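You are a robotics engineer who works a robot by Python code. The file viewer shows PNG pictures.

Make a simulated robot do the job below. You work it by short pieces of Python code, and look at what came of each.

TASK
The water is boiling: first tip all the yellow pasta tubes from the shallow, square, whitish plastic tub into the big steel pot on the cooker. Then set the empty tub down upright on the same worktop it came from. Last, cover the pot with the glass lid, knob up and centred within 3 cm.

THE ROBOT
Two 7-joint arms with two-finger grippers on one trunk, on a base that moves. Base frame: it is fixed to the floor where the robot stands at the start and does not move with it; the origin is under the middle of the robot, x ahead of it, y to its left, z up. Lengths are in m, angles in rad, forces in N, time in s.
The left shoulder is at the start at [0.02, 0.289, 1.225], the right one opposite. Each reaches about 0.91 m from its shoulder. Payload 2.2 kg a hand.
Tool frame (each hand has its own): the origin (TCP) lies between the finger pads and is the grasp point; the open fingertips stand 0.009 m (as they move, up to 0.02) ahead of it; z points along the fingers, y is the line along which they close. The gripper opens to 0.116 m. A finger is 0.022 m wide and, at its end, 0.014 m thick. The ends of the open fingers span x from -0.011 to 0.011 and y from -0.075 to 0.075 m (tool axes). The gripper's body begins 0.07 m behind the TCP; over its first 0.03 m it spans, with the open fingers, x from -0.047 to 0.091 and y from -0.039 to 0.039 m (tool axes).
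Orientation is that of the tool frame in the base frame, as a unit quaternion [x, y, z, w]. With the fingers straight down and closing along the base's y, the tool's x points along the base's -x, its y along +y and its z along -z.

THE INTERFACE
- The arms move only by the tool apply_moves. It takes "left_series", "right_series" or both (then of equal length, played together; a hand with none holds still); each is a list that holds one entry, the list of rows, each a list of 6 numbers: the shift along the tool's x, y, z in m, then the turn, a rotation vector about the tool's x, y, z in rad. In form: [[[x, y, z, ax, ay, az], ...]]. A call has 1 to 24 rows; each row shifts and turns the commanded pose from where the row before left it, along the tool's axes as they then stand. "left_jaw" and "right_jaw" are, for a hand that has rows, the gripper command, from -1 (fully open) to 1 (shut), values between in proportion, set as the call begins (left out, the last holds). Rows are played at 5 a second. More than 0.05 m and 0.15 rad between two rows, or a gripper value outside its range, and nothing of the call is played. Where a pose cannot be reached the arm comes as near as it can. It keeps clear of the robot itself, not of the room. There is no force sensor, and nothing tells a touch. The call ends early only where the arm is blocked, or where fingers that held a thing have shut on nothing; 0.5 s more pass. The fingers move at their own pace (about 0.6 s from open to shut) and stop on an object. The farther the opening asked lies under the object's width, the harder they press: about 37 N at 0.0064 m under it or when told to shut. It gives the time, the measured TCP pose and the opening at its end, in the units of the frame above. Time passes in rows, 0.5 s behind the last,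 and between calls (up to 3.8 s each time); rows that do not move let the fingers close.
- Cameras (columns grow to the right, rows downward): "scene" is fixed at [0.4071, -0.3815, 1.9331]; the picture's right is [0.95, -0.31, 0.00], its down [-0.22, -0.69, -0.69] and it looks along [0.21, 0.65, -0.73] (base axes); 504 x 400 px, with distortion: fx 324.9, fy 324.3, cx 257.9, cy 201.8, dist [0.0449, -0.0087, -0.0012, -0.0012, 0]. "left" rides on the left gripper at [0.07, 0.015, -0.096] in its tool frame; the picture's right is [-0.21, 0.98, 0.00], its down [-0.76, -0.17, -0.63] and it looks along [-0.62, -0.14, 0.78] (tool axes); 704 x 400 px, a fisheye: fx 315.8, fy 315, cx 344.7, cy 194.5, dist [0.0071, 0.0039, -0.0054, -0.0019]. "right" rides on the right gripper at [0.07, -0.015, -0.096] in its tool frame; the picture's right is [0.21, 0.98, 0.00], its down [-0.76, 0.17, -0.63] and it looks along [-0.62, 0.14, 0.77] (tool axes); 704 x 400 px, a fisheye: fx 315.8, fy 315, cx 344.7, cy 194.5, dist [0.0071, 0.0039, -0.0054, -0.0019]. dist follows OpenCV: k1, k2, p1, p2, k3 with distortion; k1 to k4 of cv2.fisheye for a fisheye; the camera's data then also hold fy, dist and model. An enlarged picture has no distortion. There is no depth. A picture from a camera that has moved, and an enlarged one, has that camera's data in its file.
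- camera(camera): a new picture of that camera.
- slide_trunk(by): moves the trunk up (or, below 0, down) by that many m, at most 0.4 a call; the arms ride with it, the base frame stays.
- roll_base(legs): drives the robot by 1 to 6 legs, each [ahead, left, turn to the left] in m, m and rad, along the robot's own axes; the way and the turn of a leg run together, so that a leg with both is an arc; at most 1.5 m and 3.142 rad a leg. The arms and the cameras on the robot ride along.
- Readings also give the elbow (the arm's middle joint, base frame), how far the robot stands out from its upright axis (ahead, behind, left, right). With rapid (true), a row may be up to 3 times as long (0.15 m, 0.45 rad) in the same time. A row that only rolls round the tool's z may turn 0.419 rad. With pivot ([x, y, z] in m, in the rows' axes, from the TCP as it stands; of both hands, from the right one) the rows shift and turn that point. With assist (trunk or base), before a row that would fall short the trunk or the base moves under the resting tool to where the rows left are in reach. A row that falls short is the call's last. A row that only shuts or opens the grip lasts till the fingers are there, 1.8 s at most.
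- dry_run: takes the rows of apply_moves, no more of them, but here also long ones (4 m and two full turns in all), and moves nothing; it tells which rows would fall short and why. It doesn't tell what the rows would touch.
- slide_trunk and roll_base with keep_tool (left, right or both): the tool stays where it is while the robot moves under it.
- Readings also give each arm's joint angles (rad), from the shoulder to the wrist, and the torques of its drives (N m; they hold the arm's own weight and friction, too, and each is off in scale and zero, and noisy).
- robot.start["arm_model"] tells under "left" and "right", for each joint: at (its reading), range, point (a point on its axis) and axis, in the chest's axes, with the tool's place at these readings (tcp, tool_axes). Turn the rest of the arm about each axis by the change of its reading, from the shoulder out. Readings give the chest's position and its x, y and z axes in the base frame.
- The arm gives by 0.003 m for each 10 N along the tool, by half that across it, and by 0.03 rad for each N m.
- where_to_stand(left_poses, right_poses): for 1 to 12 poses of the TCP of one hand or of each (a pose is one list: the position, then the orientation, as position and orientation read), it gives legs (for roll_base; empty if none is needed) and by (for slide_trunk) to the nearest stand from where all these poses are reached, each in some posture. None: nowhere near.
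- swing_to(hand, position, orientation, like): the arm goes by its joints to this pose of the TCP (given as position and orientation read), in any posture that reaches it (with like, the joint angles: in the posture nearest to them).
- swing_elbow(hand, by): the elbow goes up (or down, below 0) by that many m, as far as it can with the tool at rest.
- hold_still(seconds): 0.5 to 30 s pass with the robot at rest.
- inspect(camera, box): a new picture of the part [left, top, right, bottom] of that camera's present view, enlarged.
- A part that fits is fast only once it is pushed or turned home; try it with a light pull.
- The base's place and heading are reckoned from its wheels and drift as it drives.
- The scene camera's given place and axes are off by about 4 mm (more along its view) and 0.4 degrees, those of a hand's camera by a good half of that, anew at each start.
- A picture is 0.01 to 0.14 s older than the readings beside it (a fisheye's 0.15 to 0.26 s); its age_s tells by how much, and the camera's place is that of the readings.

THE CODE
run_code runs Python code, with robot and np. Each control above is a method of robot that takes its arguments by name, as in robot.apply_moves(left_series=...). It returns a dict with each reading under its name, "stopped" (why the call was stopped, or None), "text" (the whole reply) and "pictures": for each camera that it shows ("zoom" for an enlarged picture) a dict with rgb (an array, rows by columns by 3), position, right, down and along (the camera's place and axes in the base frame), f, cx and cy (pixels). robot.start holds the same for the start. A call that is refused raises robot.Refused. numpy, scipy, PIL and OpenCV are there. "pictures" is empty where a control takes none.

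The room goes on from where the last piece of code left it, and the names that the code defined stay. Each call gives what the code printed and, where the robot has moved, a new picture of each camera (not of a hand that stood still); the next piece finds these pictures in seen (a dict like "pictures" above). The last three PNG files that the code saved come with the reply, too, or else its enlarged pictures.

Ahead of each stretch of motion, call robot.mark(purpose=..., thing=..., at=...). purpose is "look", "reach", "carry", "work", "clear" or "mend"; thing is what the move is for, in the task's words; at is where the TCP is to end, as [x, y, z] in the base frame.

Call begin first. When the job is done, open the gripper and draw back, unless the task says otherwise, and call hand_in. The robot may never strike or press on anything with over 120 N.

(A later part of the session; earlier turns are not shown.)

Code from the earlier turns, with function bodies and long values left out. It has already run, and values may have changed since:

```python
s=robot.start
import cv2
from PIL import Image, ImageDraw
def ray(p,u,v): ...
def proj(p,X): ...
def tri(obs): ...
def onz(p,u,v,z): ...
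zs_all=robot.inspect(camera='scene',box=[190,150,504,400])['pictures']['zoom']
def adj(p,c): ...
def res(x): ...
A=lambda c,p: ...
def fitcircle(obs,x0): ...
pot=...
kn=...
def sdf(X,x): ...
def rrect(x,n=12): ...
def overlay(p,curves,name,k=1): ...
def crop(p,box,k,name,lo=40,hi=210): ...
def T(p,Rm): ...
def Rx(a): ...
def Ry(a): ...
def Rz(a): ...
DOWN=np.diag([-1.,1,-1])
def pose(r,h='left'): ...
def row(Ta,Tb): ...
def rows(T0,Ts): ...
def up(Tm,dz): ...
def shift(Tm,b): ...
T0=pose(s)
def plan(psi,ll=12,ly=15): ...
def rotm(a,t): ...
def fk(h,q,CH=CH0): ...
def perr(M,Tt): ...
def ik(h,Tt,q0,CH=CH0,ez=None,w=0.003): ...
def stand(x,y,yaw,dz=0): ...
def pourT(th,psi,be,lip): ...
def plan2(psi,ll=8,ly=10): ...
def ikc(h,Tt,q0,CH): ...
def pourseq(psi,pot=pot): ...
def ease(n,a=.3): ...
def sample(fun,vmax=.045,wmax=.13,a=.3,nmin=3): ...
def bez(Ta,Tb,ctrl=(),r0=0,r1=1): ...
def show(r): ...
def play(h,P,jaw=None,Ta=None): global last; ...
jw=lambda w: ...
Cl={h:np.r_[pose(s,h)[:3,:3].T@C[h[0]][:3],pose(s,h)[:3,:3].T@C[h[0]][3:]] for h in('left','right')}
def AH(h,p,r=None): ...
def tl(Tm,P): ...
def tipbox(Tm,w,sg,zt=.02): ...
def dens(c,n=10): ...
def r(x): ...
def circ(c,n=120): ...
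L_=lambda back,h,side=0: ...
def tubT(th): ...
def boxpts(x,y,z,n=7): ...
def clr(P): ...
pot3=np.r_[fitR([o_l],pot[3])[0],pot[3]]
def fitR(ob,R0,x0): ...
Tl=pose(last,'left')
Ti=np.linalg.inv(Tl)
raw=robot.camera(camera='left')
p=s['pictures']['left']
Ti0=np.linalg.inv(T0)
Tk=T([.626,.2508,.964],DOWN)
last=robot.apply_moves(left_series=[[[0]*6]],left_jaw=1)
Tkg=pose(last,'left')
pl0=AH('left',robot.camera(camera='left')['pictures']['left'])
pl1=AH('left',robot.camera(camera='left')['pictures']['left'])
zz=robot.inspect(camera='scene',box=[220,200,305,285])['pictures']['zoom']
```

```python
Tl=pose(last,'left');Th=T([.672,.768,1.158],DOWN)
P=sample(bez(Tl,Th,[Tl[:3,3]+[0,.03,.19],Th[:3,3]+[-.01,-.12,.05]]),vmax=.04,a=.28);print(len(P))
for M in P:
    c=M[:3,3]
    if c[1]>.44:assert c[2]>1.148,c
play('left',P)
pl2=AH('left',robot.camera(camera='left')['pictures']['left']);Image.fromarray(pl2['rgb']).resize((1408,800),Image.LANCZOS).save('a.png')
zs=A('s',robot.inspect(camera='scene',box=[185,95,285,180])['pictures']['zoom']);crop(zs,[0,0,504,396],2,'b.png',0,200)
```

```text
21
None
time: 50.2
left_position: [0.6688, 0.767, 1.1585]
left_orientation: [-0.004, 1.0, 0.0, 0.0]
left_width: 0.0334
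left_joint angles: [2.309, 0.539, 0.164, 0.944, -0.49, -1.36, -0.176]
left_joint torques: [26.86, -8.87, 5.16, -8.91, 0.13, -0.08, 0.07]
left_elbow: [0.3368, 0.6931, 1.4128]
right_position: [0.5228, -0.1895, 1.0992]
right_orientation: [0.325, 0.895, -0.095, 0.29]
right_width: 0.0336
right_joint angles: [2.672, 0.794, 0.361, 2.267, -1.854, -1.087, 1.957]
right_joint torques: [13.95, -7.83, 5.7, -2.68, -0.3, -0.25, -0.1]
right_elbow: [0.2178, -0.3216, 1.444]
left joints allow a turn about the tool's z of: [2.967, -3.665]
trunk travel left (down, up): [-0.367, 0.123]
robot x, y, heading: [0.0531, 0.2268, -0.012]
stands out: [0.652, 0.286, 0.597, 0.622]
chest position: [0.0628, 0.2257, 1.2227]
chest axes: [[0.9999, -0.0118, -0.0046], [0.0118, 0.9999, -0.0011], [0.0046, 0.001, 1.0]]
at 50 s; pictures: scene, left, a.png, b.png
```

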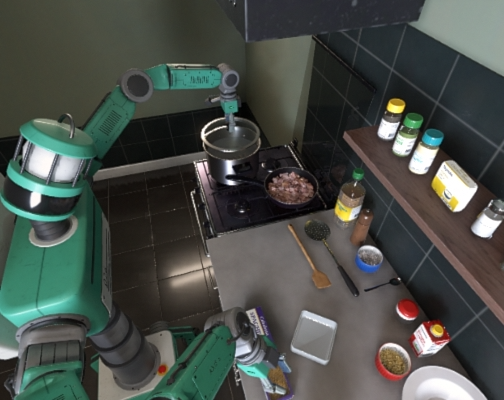

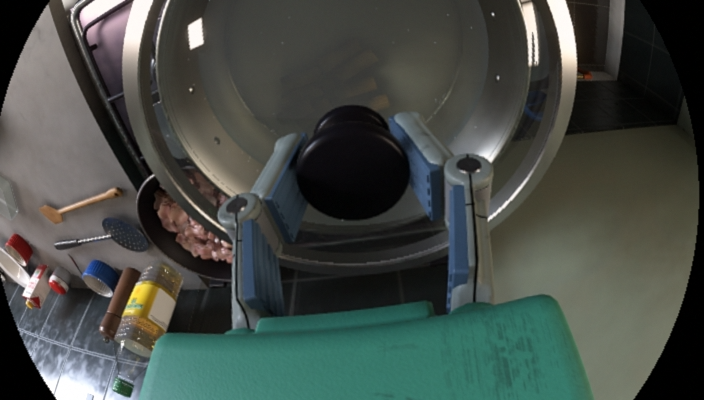

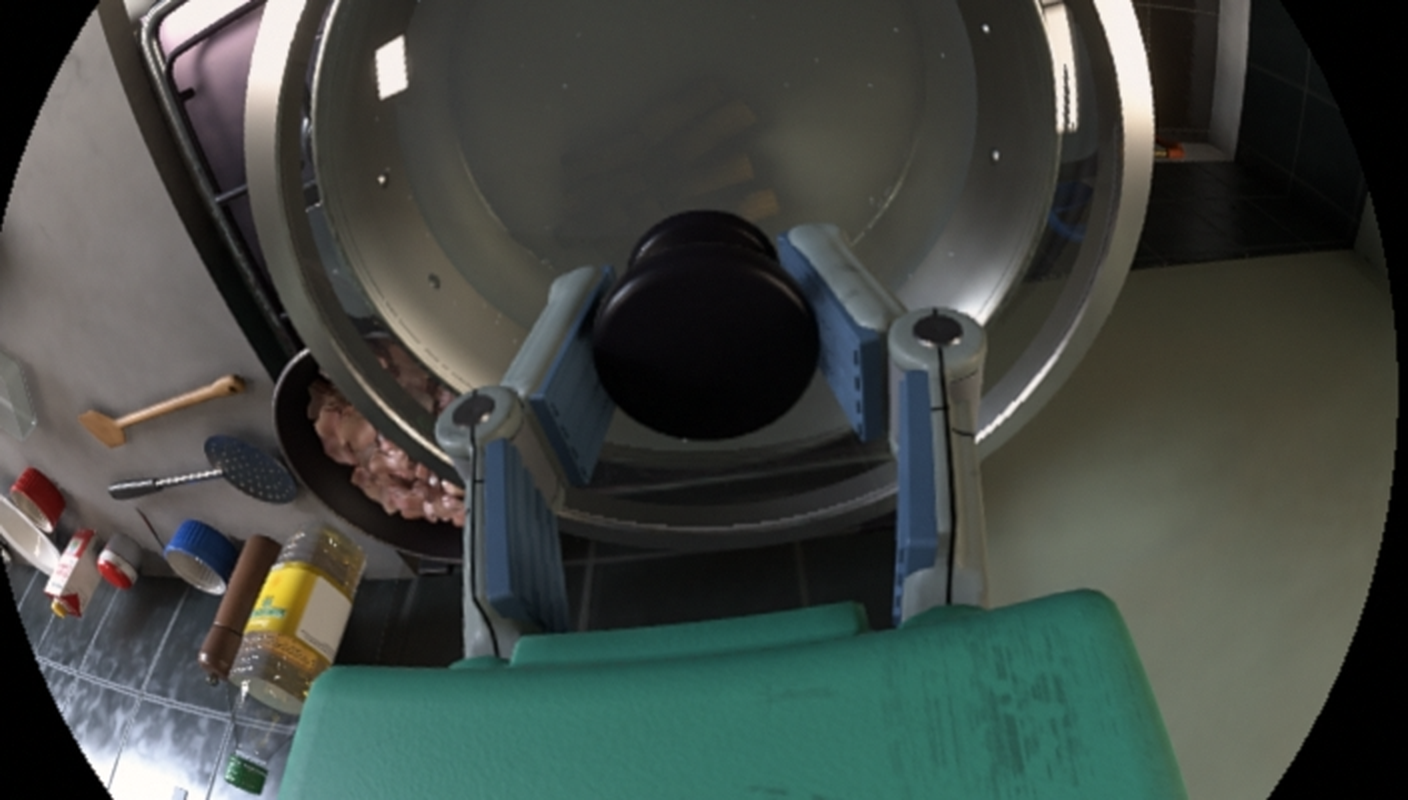

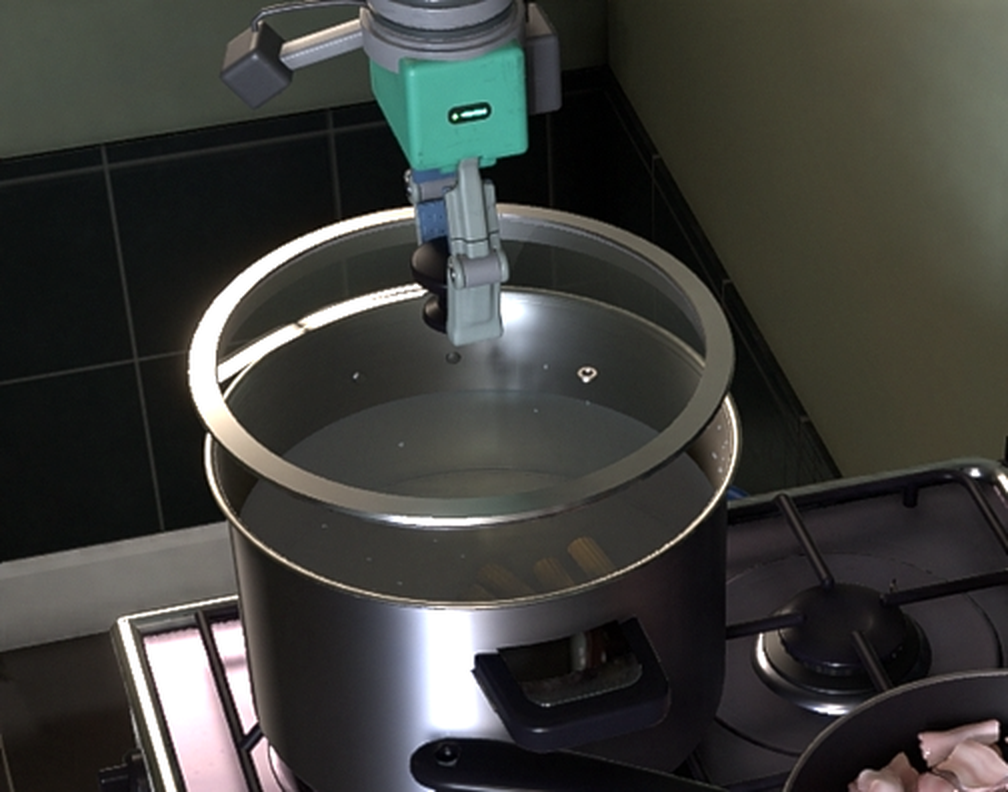

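```python
acc=np.mean([robot.inspect(camera='left',box=[255,10,415,150])['pictures']['zoom']['rgb'].astype(float) for i in range(4)],0)
acc=cv2.GaussianBlur(acc,(0,0),1.5);sub=acc[150:450,120:600].reshape(-1,3)
lo,hi=np.percentile(sub,1,axis=0)-3,np.percentile(sub,99,axis=0)+3
Image.fromarray((np.clip((acc-lo)/(hi-lo),0,1)**.7*255).astype(np.uint8)).resize((1056,1056),Image.LANCZOS).save('a.png')
lo_=[(pl2,np.array([(244,130),(265,5),(270,280),(330,385),(410,457),(720,549),(600,538),(850,527),(1040,408),(1115,300),(1155,140),(1134,5)])/2-.25)]
po_=[(pl2,np.array([(309,100),(322,5),(322,215),(372,325),(440,395),(1058,130),(1045,30),(1025,262),(985,330),(700,460),(800,440)])/2-.25)]
lf=fitR(lo_,.1261,[.67,.77,1.11]);pf_=fitR(po_,.1265,[.67,.77,1.06]);print('lid',lf,'\npot',pf_,pf_[0]-lf[0])
overlay(pl2,[circ(np.r_[lf[0],.1261]),circ(np.r_[pf_[0],.1265])],'b.png',2)
sl_=fitR([(zs,np.array([(189,372),(734,352),(460,529),(500,204),(300,234),(640,238),(270,482),(660,473)])/2-.25)],.1261,[.67,.77,1.11])
sp_=fitR([(zs,np.array([(205,455),(742,435),(470,607),(290,565),(660,555)])/2-.25)],.1265,[.67,.77,1.06])
print(sl_,sp_,sp_[0]-sl_[0])
overlay(zs,[circ(np.r_[pot[:3]+lf[0]-pf_[0],.1261]),circ(pot)],'c.png',2)
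```

```text
lid (array([0.6657, 0.7734, 1.1117]), array([-0.6, -0.5,  0.4,  1.5, -0. , -0.1, -1.4,  0.8, -0.2, -0.2,  0.3,
        0.1])) 
pot (array([0.6644, 0.7663, 1.0665]), array([-2.4, -0.3, -1.5,  2.4,  4.5,  0.4, -0.4,  0.9,  2.5, -2.6, -3.9])) [-0.0013 -0.007  -0.0451]
(array([0.6648, 0.7628, 1.1228]), array([-2. , -1.8,  2.5, -0. ,  3. , -1. , -2.1,  1.2])) (array([0.671 , 0.7743, 1.0684]), array([ 0.4, -0.1,  0.9, -1. , -0.2])) [ 0.0062  0.0116 -0.0544]
at 50 s; pictures: a.png, b.png, c.png
```

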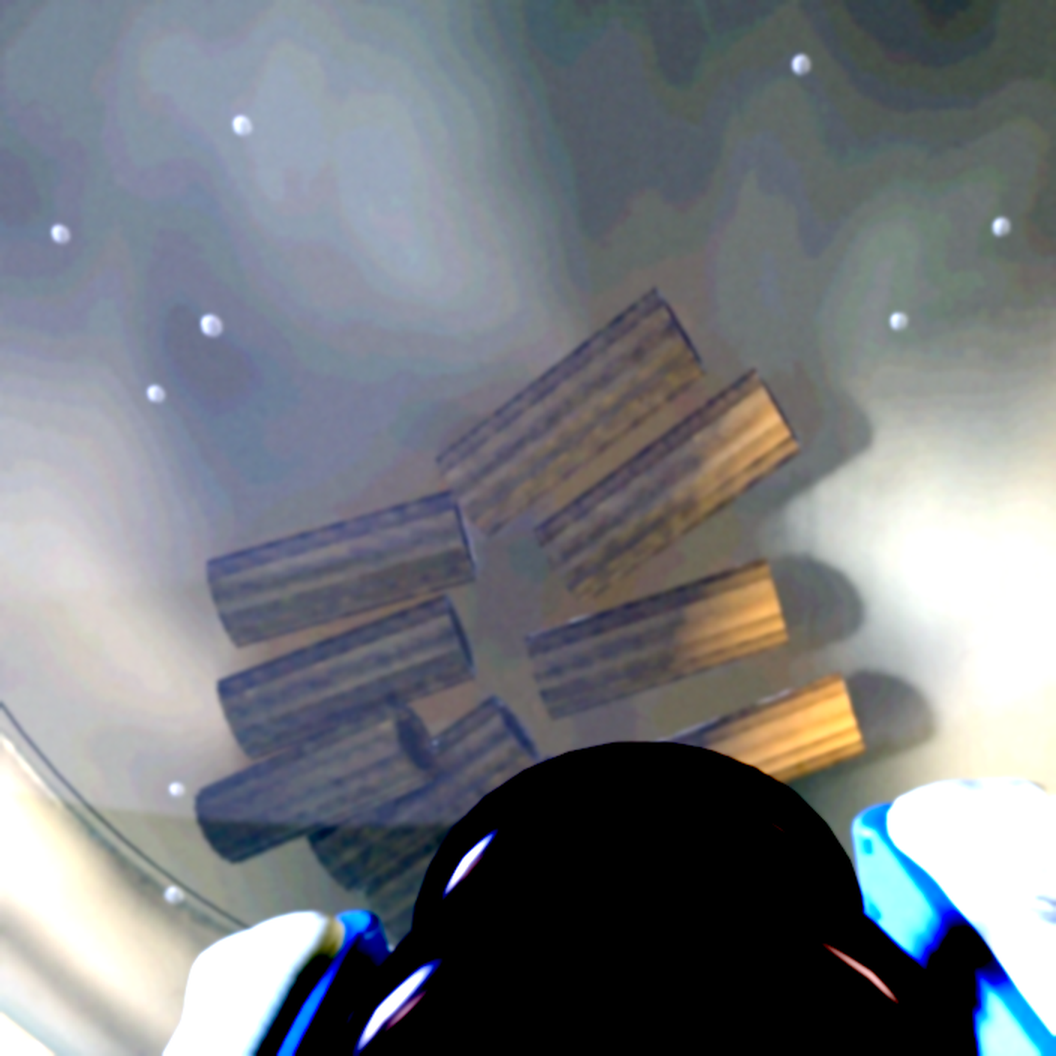

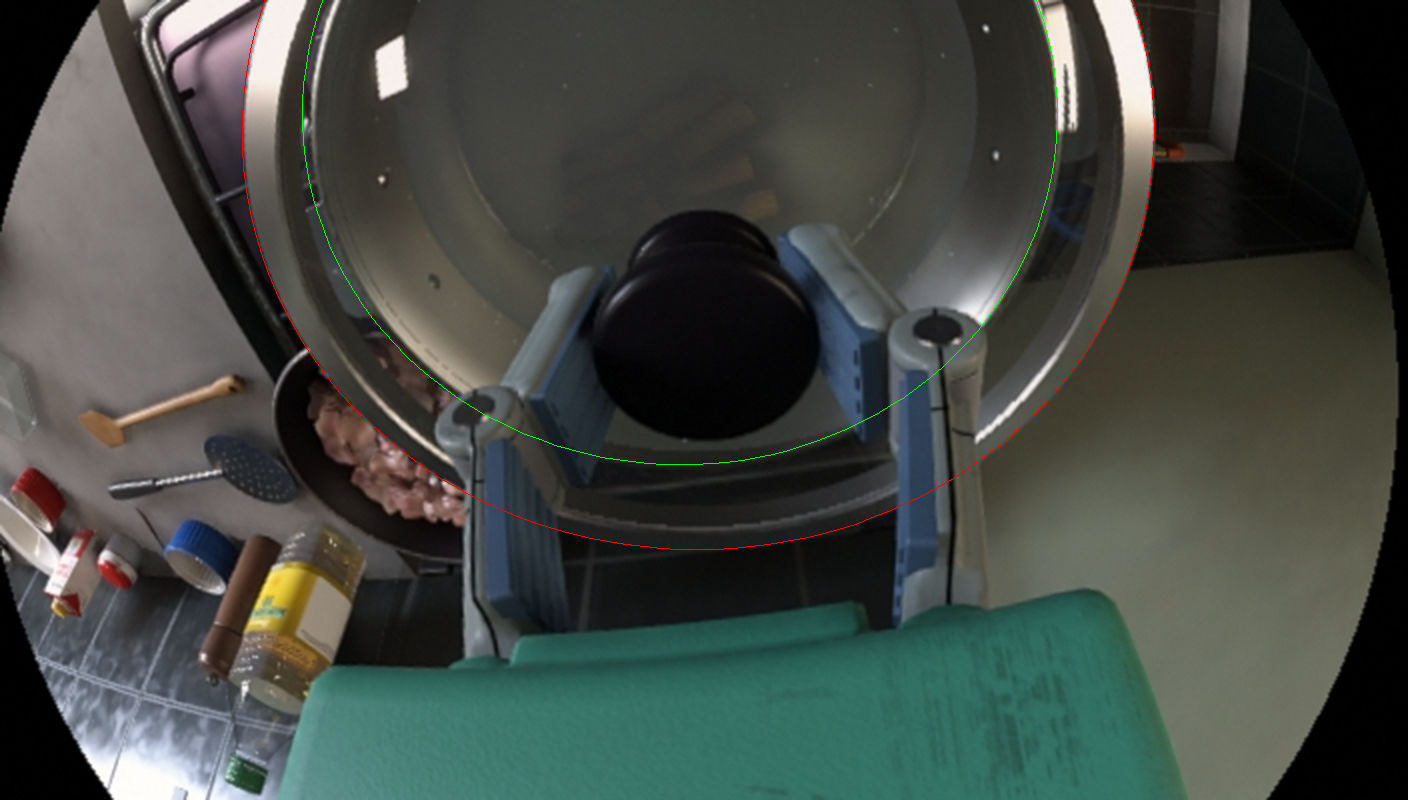

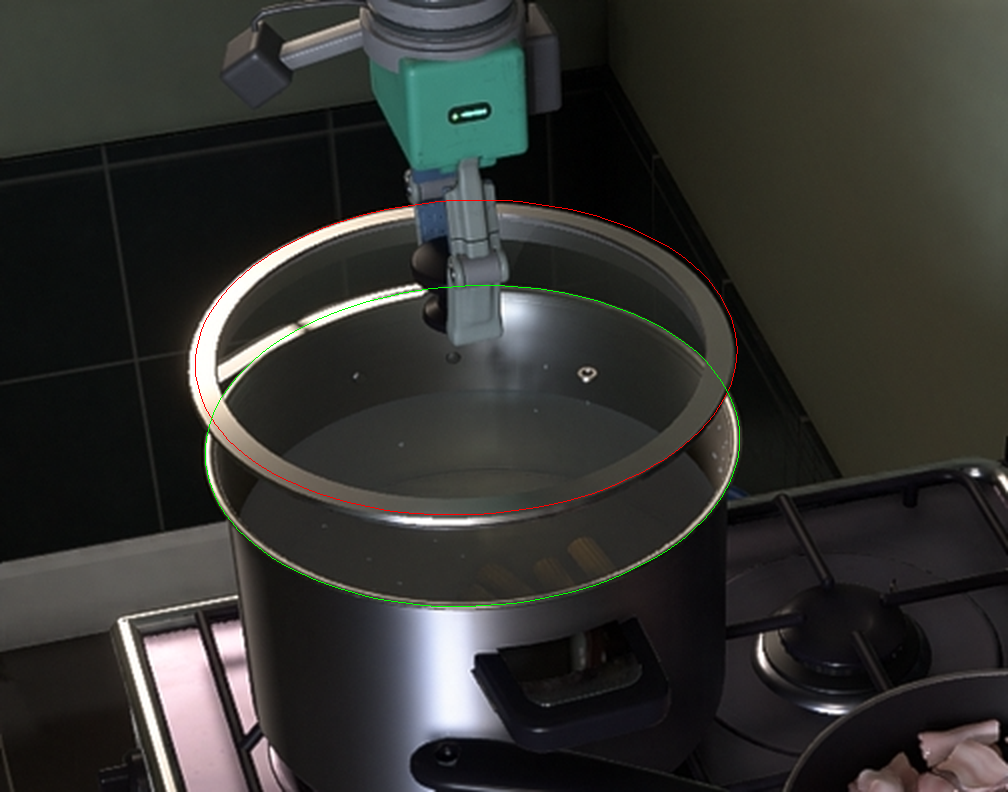

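```python
for z in(1.024,1.027,1.030,1.033):
    Q=np.array([onz(pl2,u/2-.25,v/2-.25,z) for u,v in((383,180),(434,282),(986,29),(995,156))]);print(z,Q.mean(0),np.linalg.norm(Q-Q.mean(0),axis=1))
print(np.linalg.norm(np.array([[0.6896,0.8962],[0.6389,0.8965]])-pot[:2],axis=1))
acc=np.mean([robot.camera(camera='left')['pictures']['left']['rgb'].astype(float) for i in range(4)],0)
Image.fromarray(((acc/255)**.6*255).astype(np.uint8)[0:290,110:590]).resize((1440,870),Image.LANCZOS).save('a.png')
acc=np.mean([robot.inspect(camera='left',box=[270,85,340,145])['pictures']['zoom']['rgb'].astype(float) for i in range(4)],0)
sub=acc[150:500,120:450].reshape(-1,3);lo,hi=np.percentile(sub,2,axis=0)-3,np.percentile(sub,98,axis=0)+3
Image.fromarray((np.clip((cv2.GaussianBlur(acc,(0,0),1.5)-lo)/(hi-lo),0,1)**.7*255).astype(np.uint8)).save('b.png')
```

```text
1.024 [0.6695 0.7678 1.024 ] [0.1227 0.1225 0.1227 0.1228]
1.027 [0.6686 0.768  1.027 ] [0.1211 0.1209 0.1211 0.1212]
1.03 [0.6677 0.7682 1.03  ] [0.1195 0.1193 0.1195 0.1196]
1.033 [0.6668 0.7684 1.033 ] [0.1179 0.1177 0.1179 0.1179]
[0.1168 0.1203]
at 50 s; pictures: a.png, b.png
```

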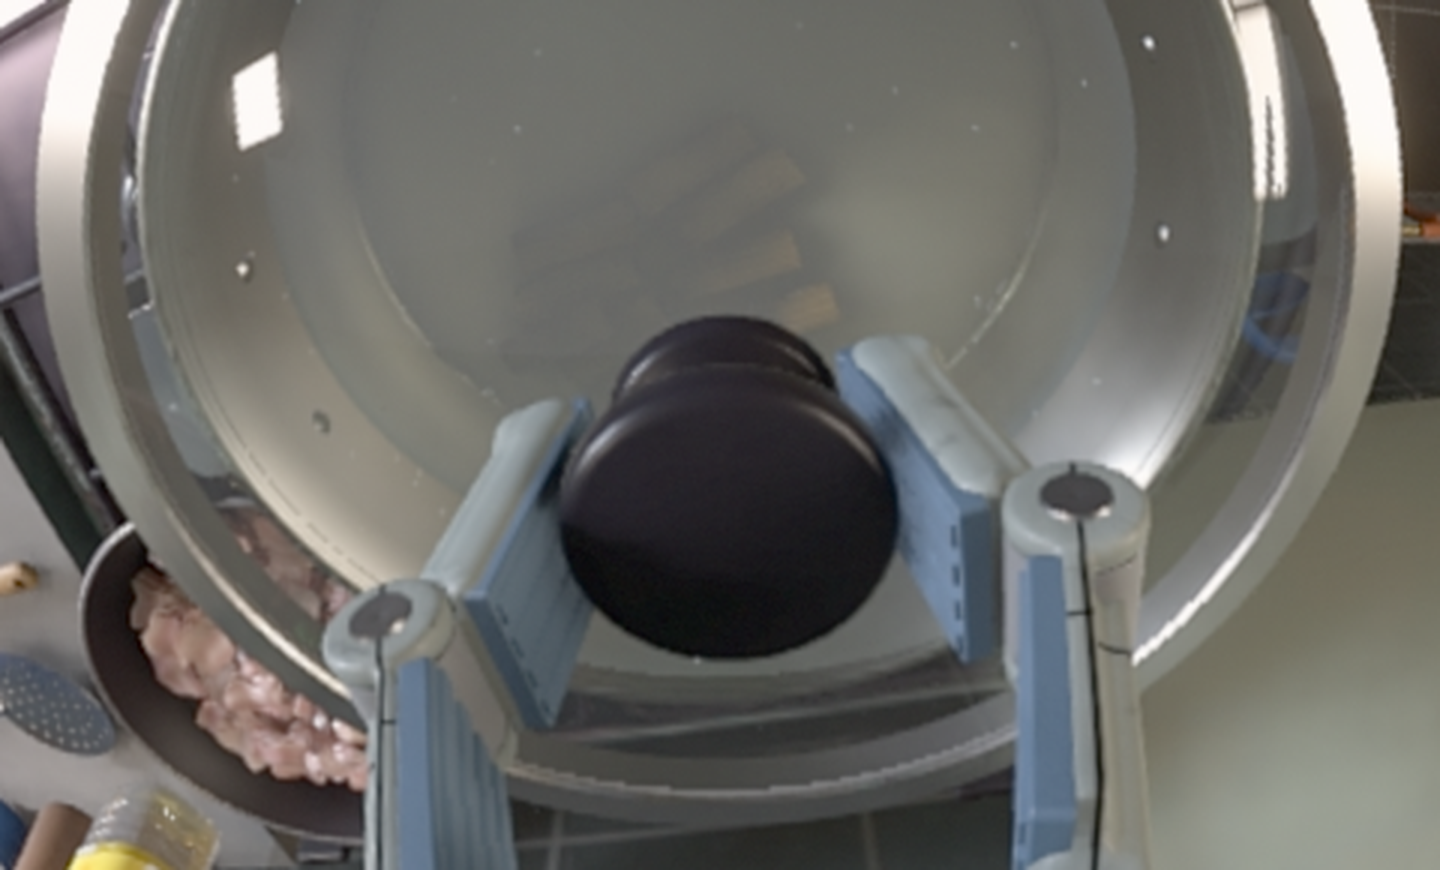

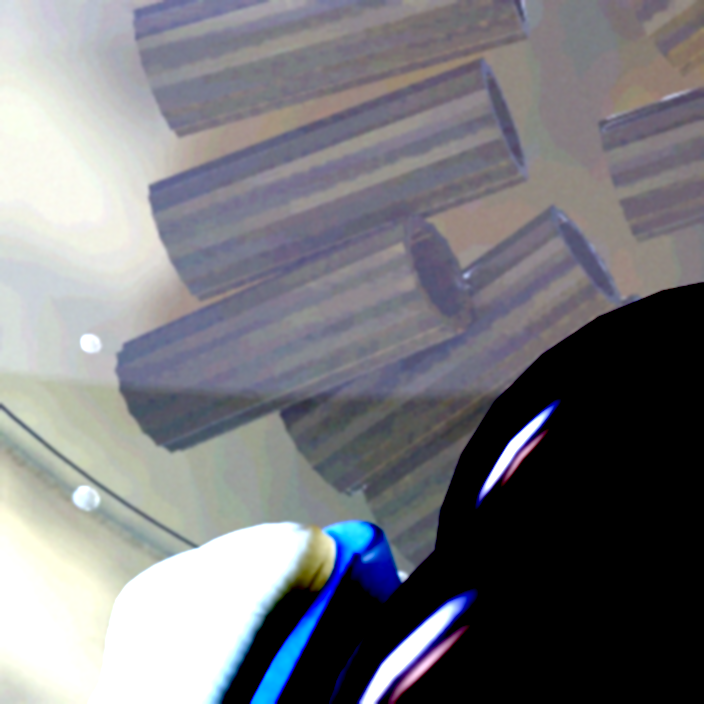

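```python
Tl=pose(last,'left');Te=T(Tl[:3,3]+[.0012,-.005,-.040],Tl[:3,:3])
play('left',sample(bez(Tl,Te,[Te[:3,3]+[0,0,.028],Te[:3,3]+[0,0,.015]]),vmax=.011,a=.45))
pl3=AH('left',robot.camera(camera='left')['pictures']['left']);Image.fromarray(pl3['rgb']).resize((1408,800),Image.LANCZOS).save('a.png')
zs=A('s',robot.inspect(camera='scene',box=[185,105,285,190])['pictures']['zoom']);crop(zs,[0,0,504,396],2,'b.png',0,200)
overlay(zs,[circ(pot)],'c.png',2)
```

```text
None
time: 51.8
left_position: [0.6703, 0.7628, 1.1182]
left_orientation: [-0.004, 1.0, 0.0, 0.0]
left_width: 0.0334
left_joint angles: [2.278, 0.546, 0.155, 1.009, -0.492, -1.267, -0.155]
left_joint torques: [26.46, -7.75, 5.65, -7.93, 0.34, -0.25, -0.01]
left_elbow: [0.3389, 0.6965, 1.4034]
right_position: [0.523, -0.1892, 1.0992]
right_orientation: [0.325, 0.895, -0.095, 0.29]
right_width: 0.0336
right_joint angles: [2.672, 0.794, 0.361, 2.267, -1.854, -1.087, 1.957]
right_joint torques: [13.98, -7.29, 5.5, -2.45, -0.35, -0.33, -0.11]
right_elbow: [0.2178, -0.3216, 1.444]
left joints allow a turn about the tool's z of: [2.967, -3.665]
trunk travel left (down, up): [-0.367, 0.123]
robot x, y, heading: [0.0531, 0.2268, -0.012]
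stands out: [0.654, 0.286, 0.591, 0.621]
chest position: [0.063, 0.226, 1.2227]
chest axes: [[0.9999, -0.0118, -0.0048], [0.0118, 0.9999, -0.0013], [0.0048, 0.0013, 1.0]]
at 52 s; pictures: scene, left, a.png, b.png, c.png
```

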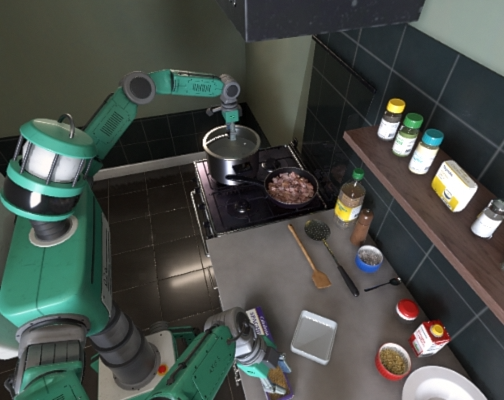

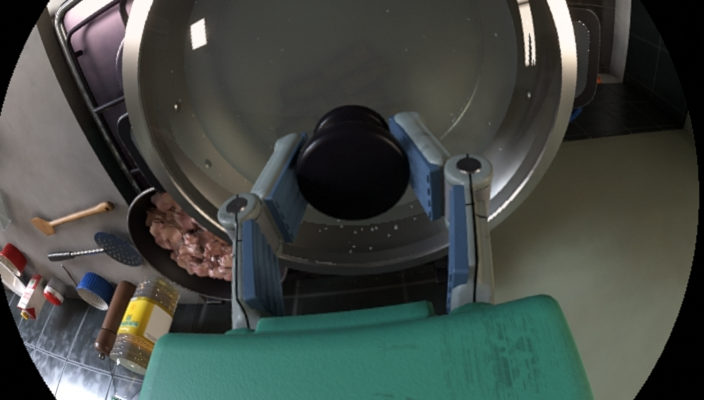

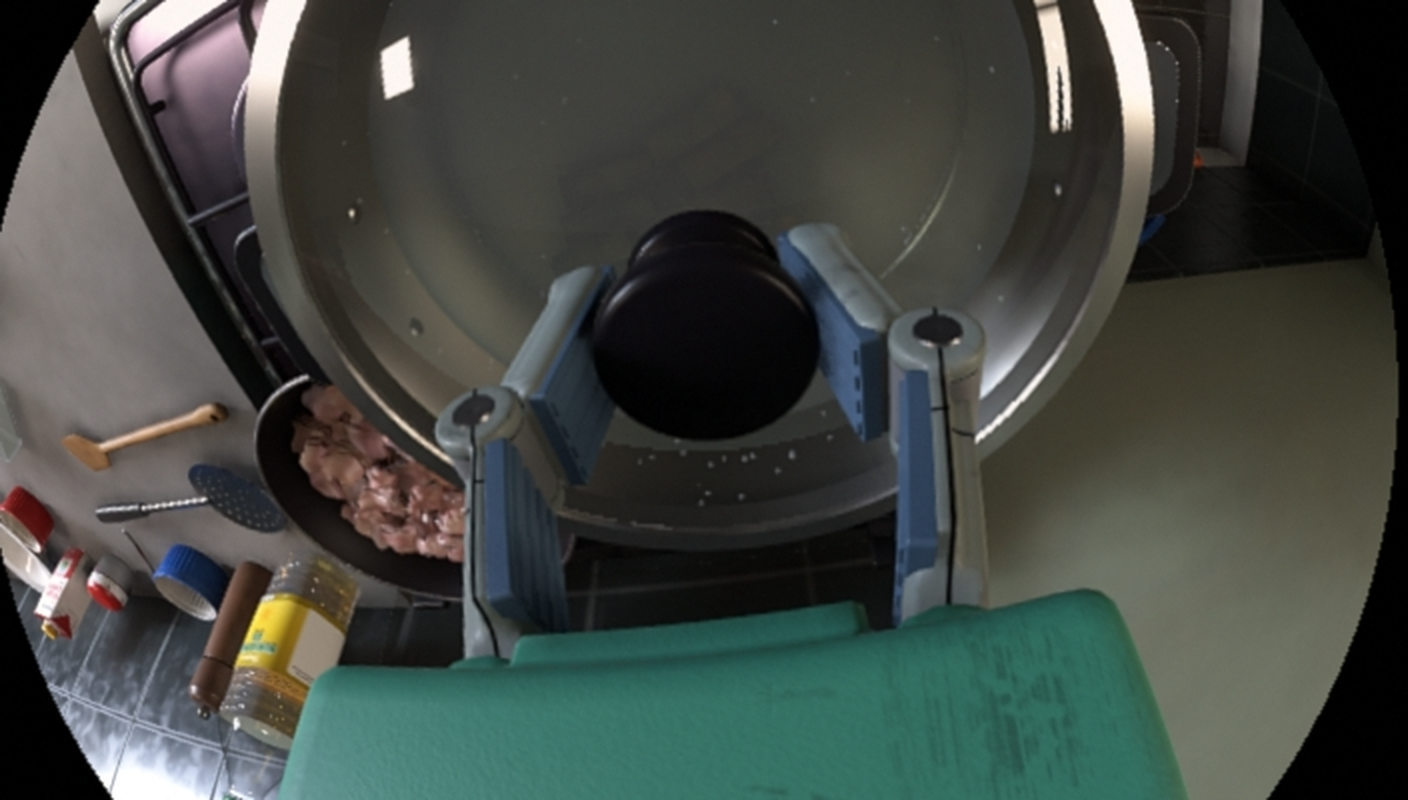

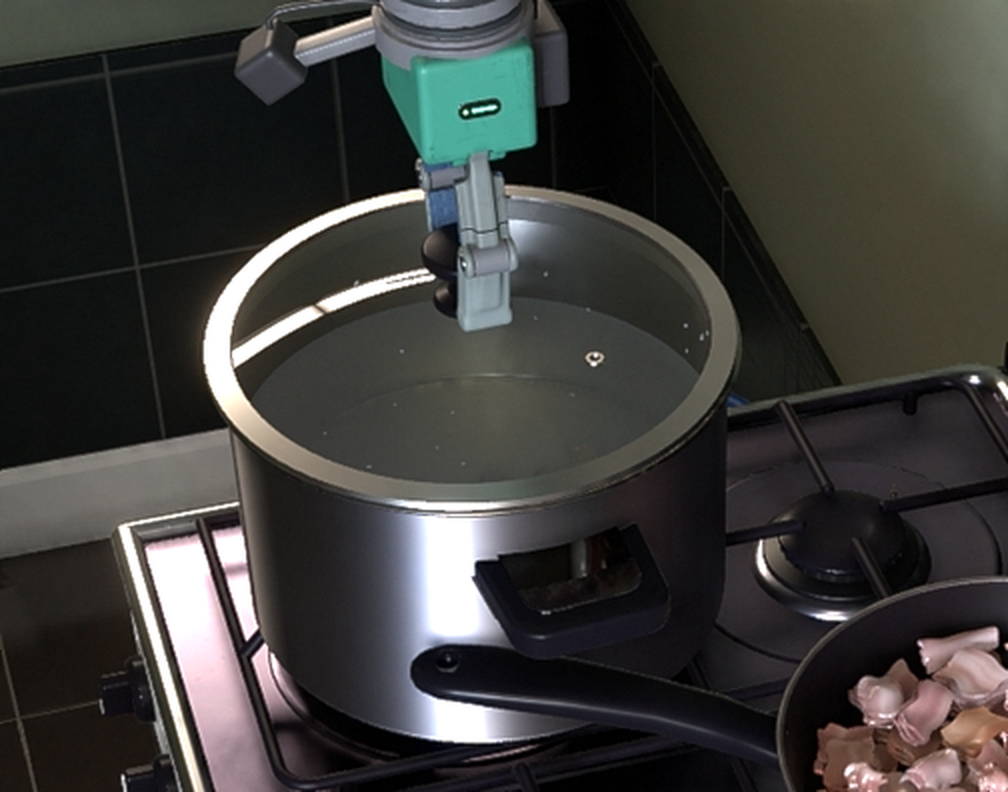

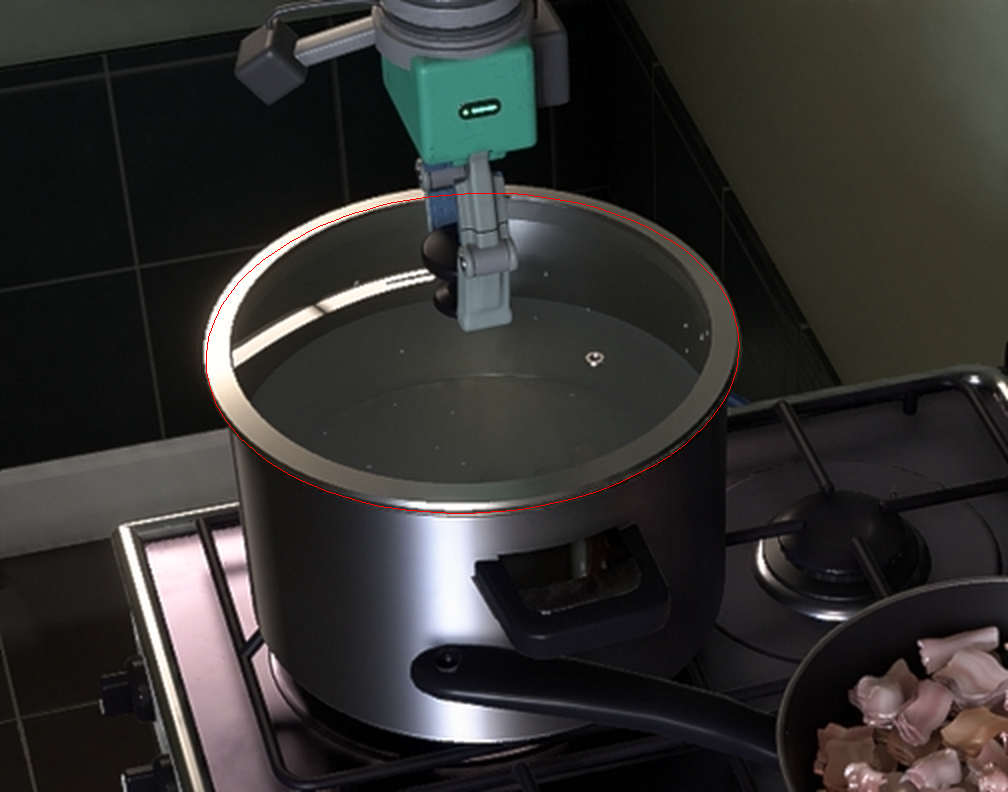

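```python
Tl=pose(last,'left');Te=T([.46,.73,1.25],Tl[:3,:3])
robot.mark(purpose='clear',thing='glass lid',at=[float(v) for v in Te[:3,3]])
play('left',[Tl]*4+sample(bez(Tl,Te,[Tl[:3,3]+[0,0,.06],Tl[:3,3]+[-.03,0,.13]]),vmax=.04),jaw=-1)
zl=AH('left',robot.inspect(camera='left',box=[260,90,540,310])['pictures']['zoom']);Image.fromarray(zl['rgb']).resize((1408,1408),Image.LANCZOS).save('a.png')
zs=A('s',robot.inspect(camera='scene',box=[180,100,330,220])['pictures']['zoom']);overlay(zs,[circ(pot),np.array([[pot[0],pot[1],pot[2]+.003+.051]])],'b.png',2)
za=robot.inspect(camera='scene',box=[190,150,504,400])['pictures']['zoom'];Image.fromarray(np.concatenate([zs_all['rgb'],za['rgb']],1)).resize((1512,594),Image.LANCZOS).save('c.png')
```

```text
None
time: 57.1
left_position: [0.4607, 0.7302, 1.2491]
left_orientation: [0.0, 1.0, 0.001, 0.0]
left_width: 0.1147
left_joint angles: [2.964, 0.164, -0.487, 1.766, -0.065, -1.138, -0.471]
left_joint torques: [12.82, -6.74, 0.6, -8.19, 0.16, -0.05, 0.04]
left_elbow: [0.174, 0.5869, 1.5689]
right_position: [0.523, -0.19, 1.097]
right_orientation: [0.325, 0.895, -0.095, 0.29]
right_width: 0.0336
right_joint angles: [2.669, 0.792, 0.361, 2.262, -1.852, -1.086, 1.953]
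right_joint torques: [13.93, -7.18, 5.54, -2.69, -0.36, -0.25, -0.1]
right_elbow: [0.2171, -0.3177, 1.445]
left joints allow a turn about the tool's z of: [2.443, -3.491]
trunk travel left (down, up): [-0.367, 0.123]
robot x, y, heading: [0.0531, 0.2268, -0.012]
stands out: [0.503, 0.287, 0.588, 0.623]
chest position: [0.0621, 0.2238, 1.2222]
chest axes: [[0.9999, -0.0118, -0.003], [0.0118, 0.9999, 0.0001], [0.003, -0.0002, 1.0]]
at 57 s; pictures: scene, left, a.png, b.png, c.png
```

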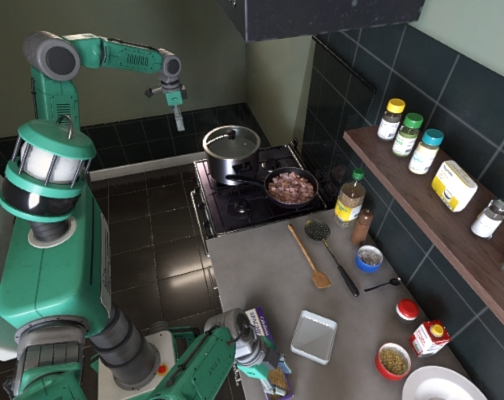

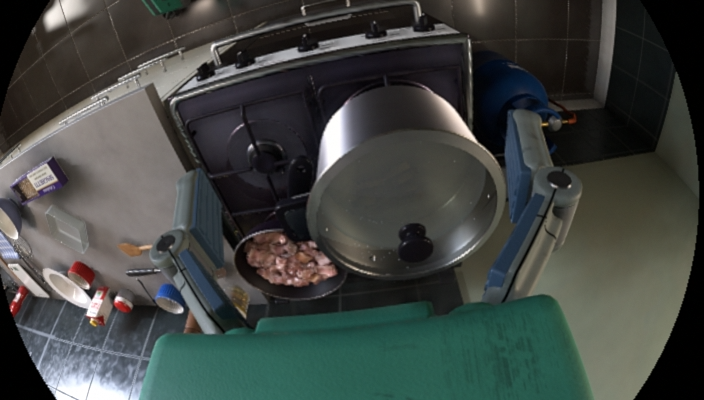

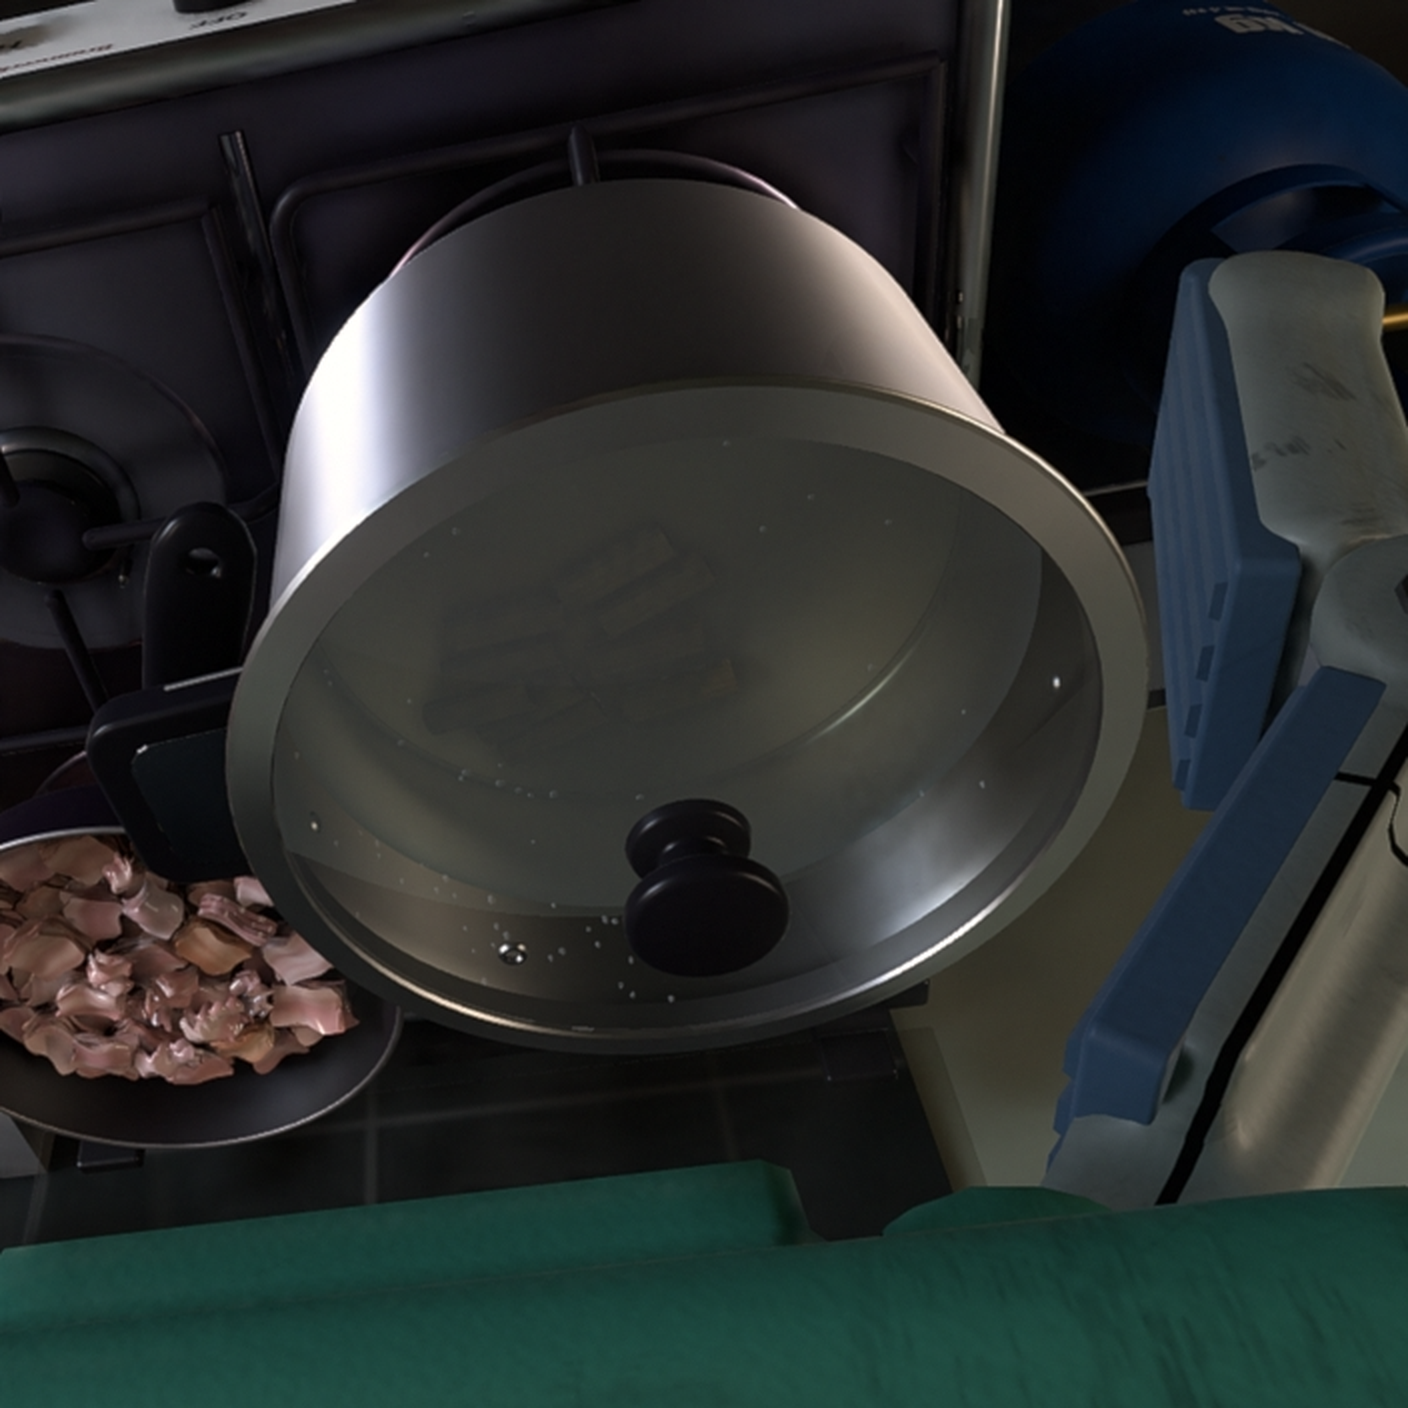

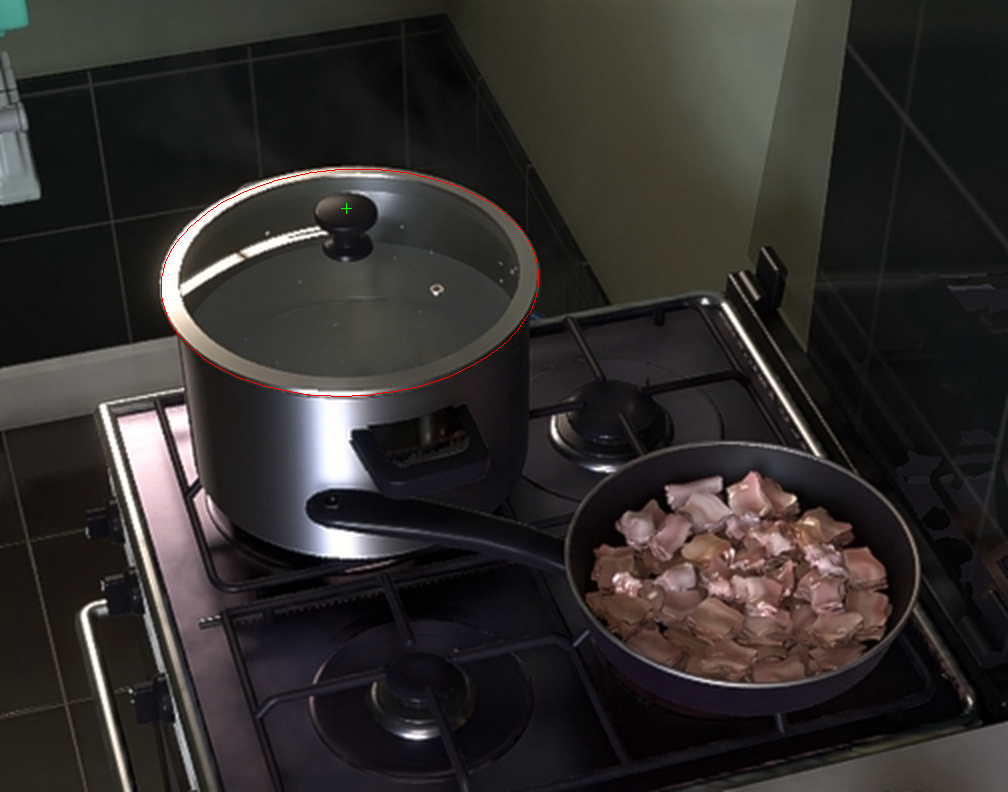

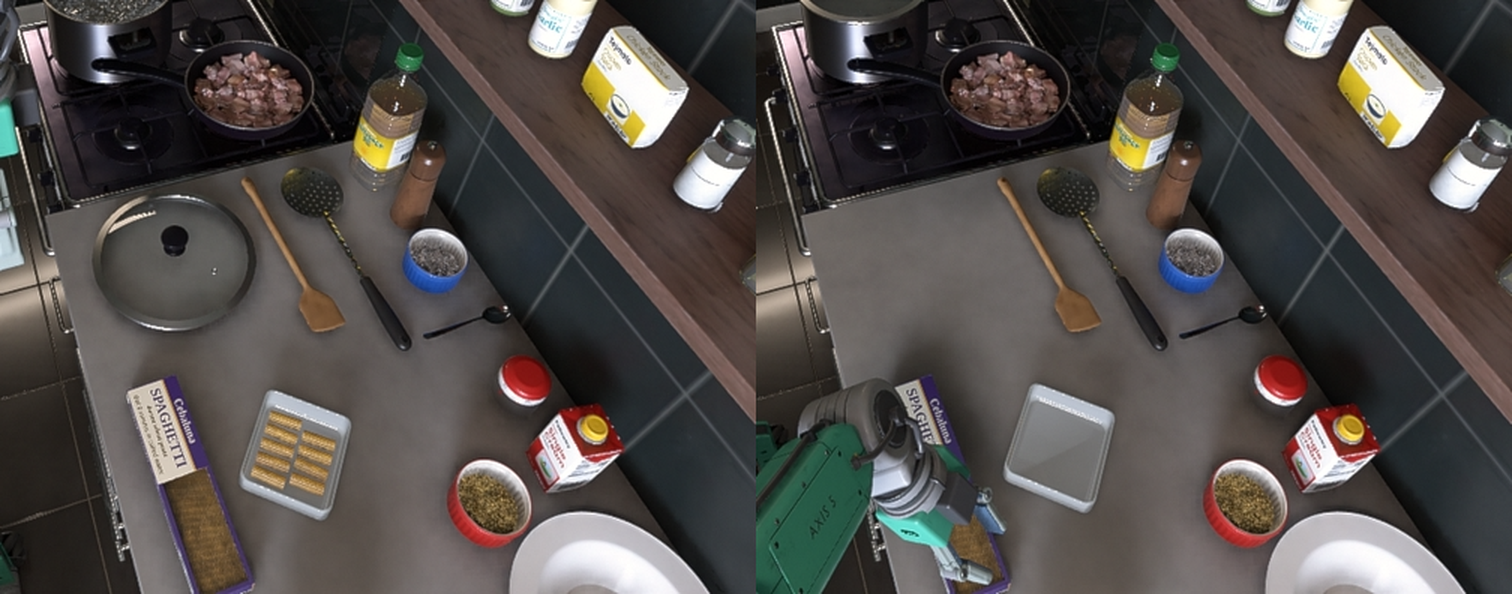

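Request:
hand_in()

```text
Handed in.
```

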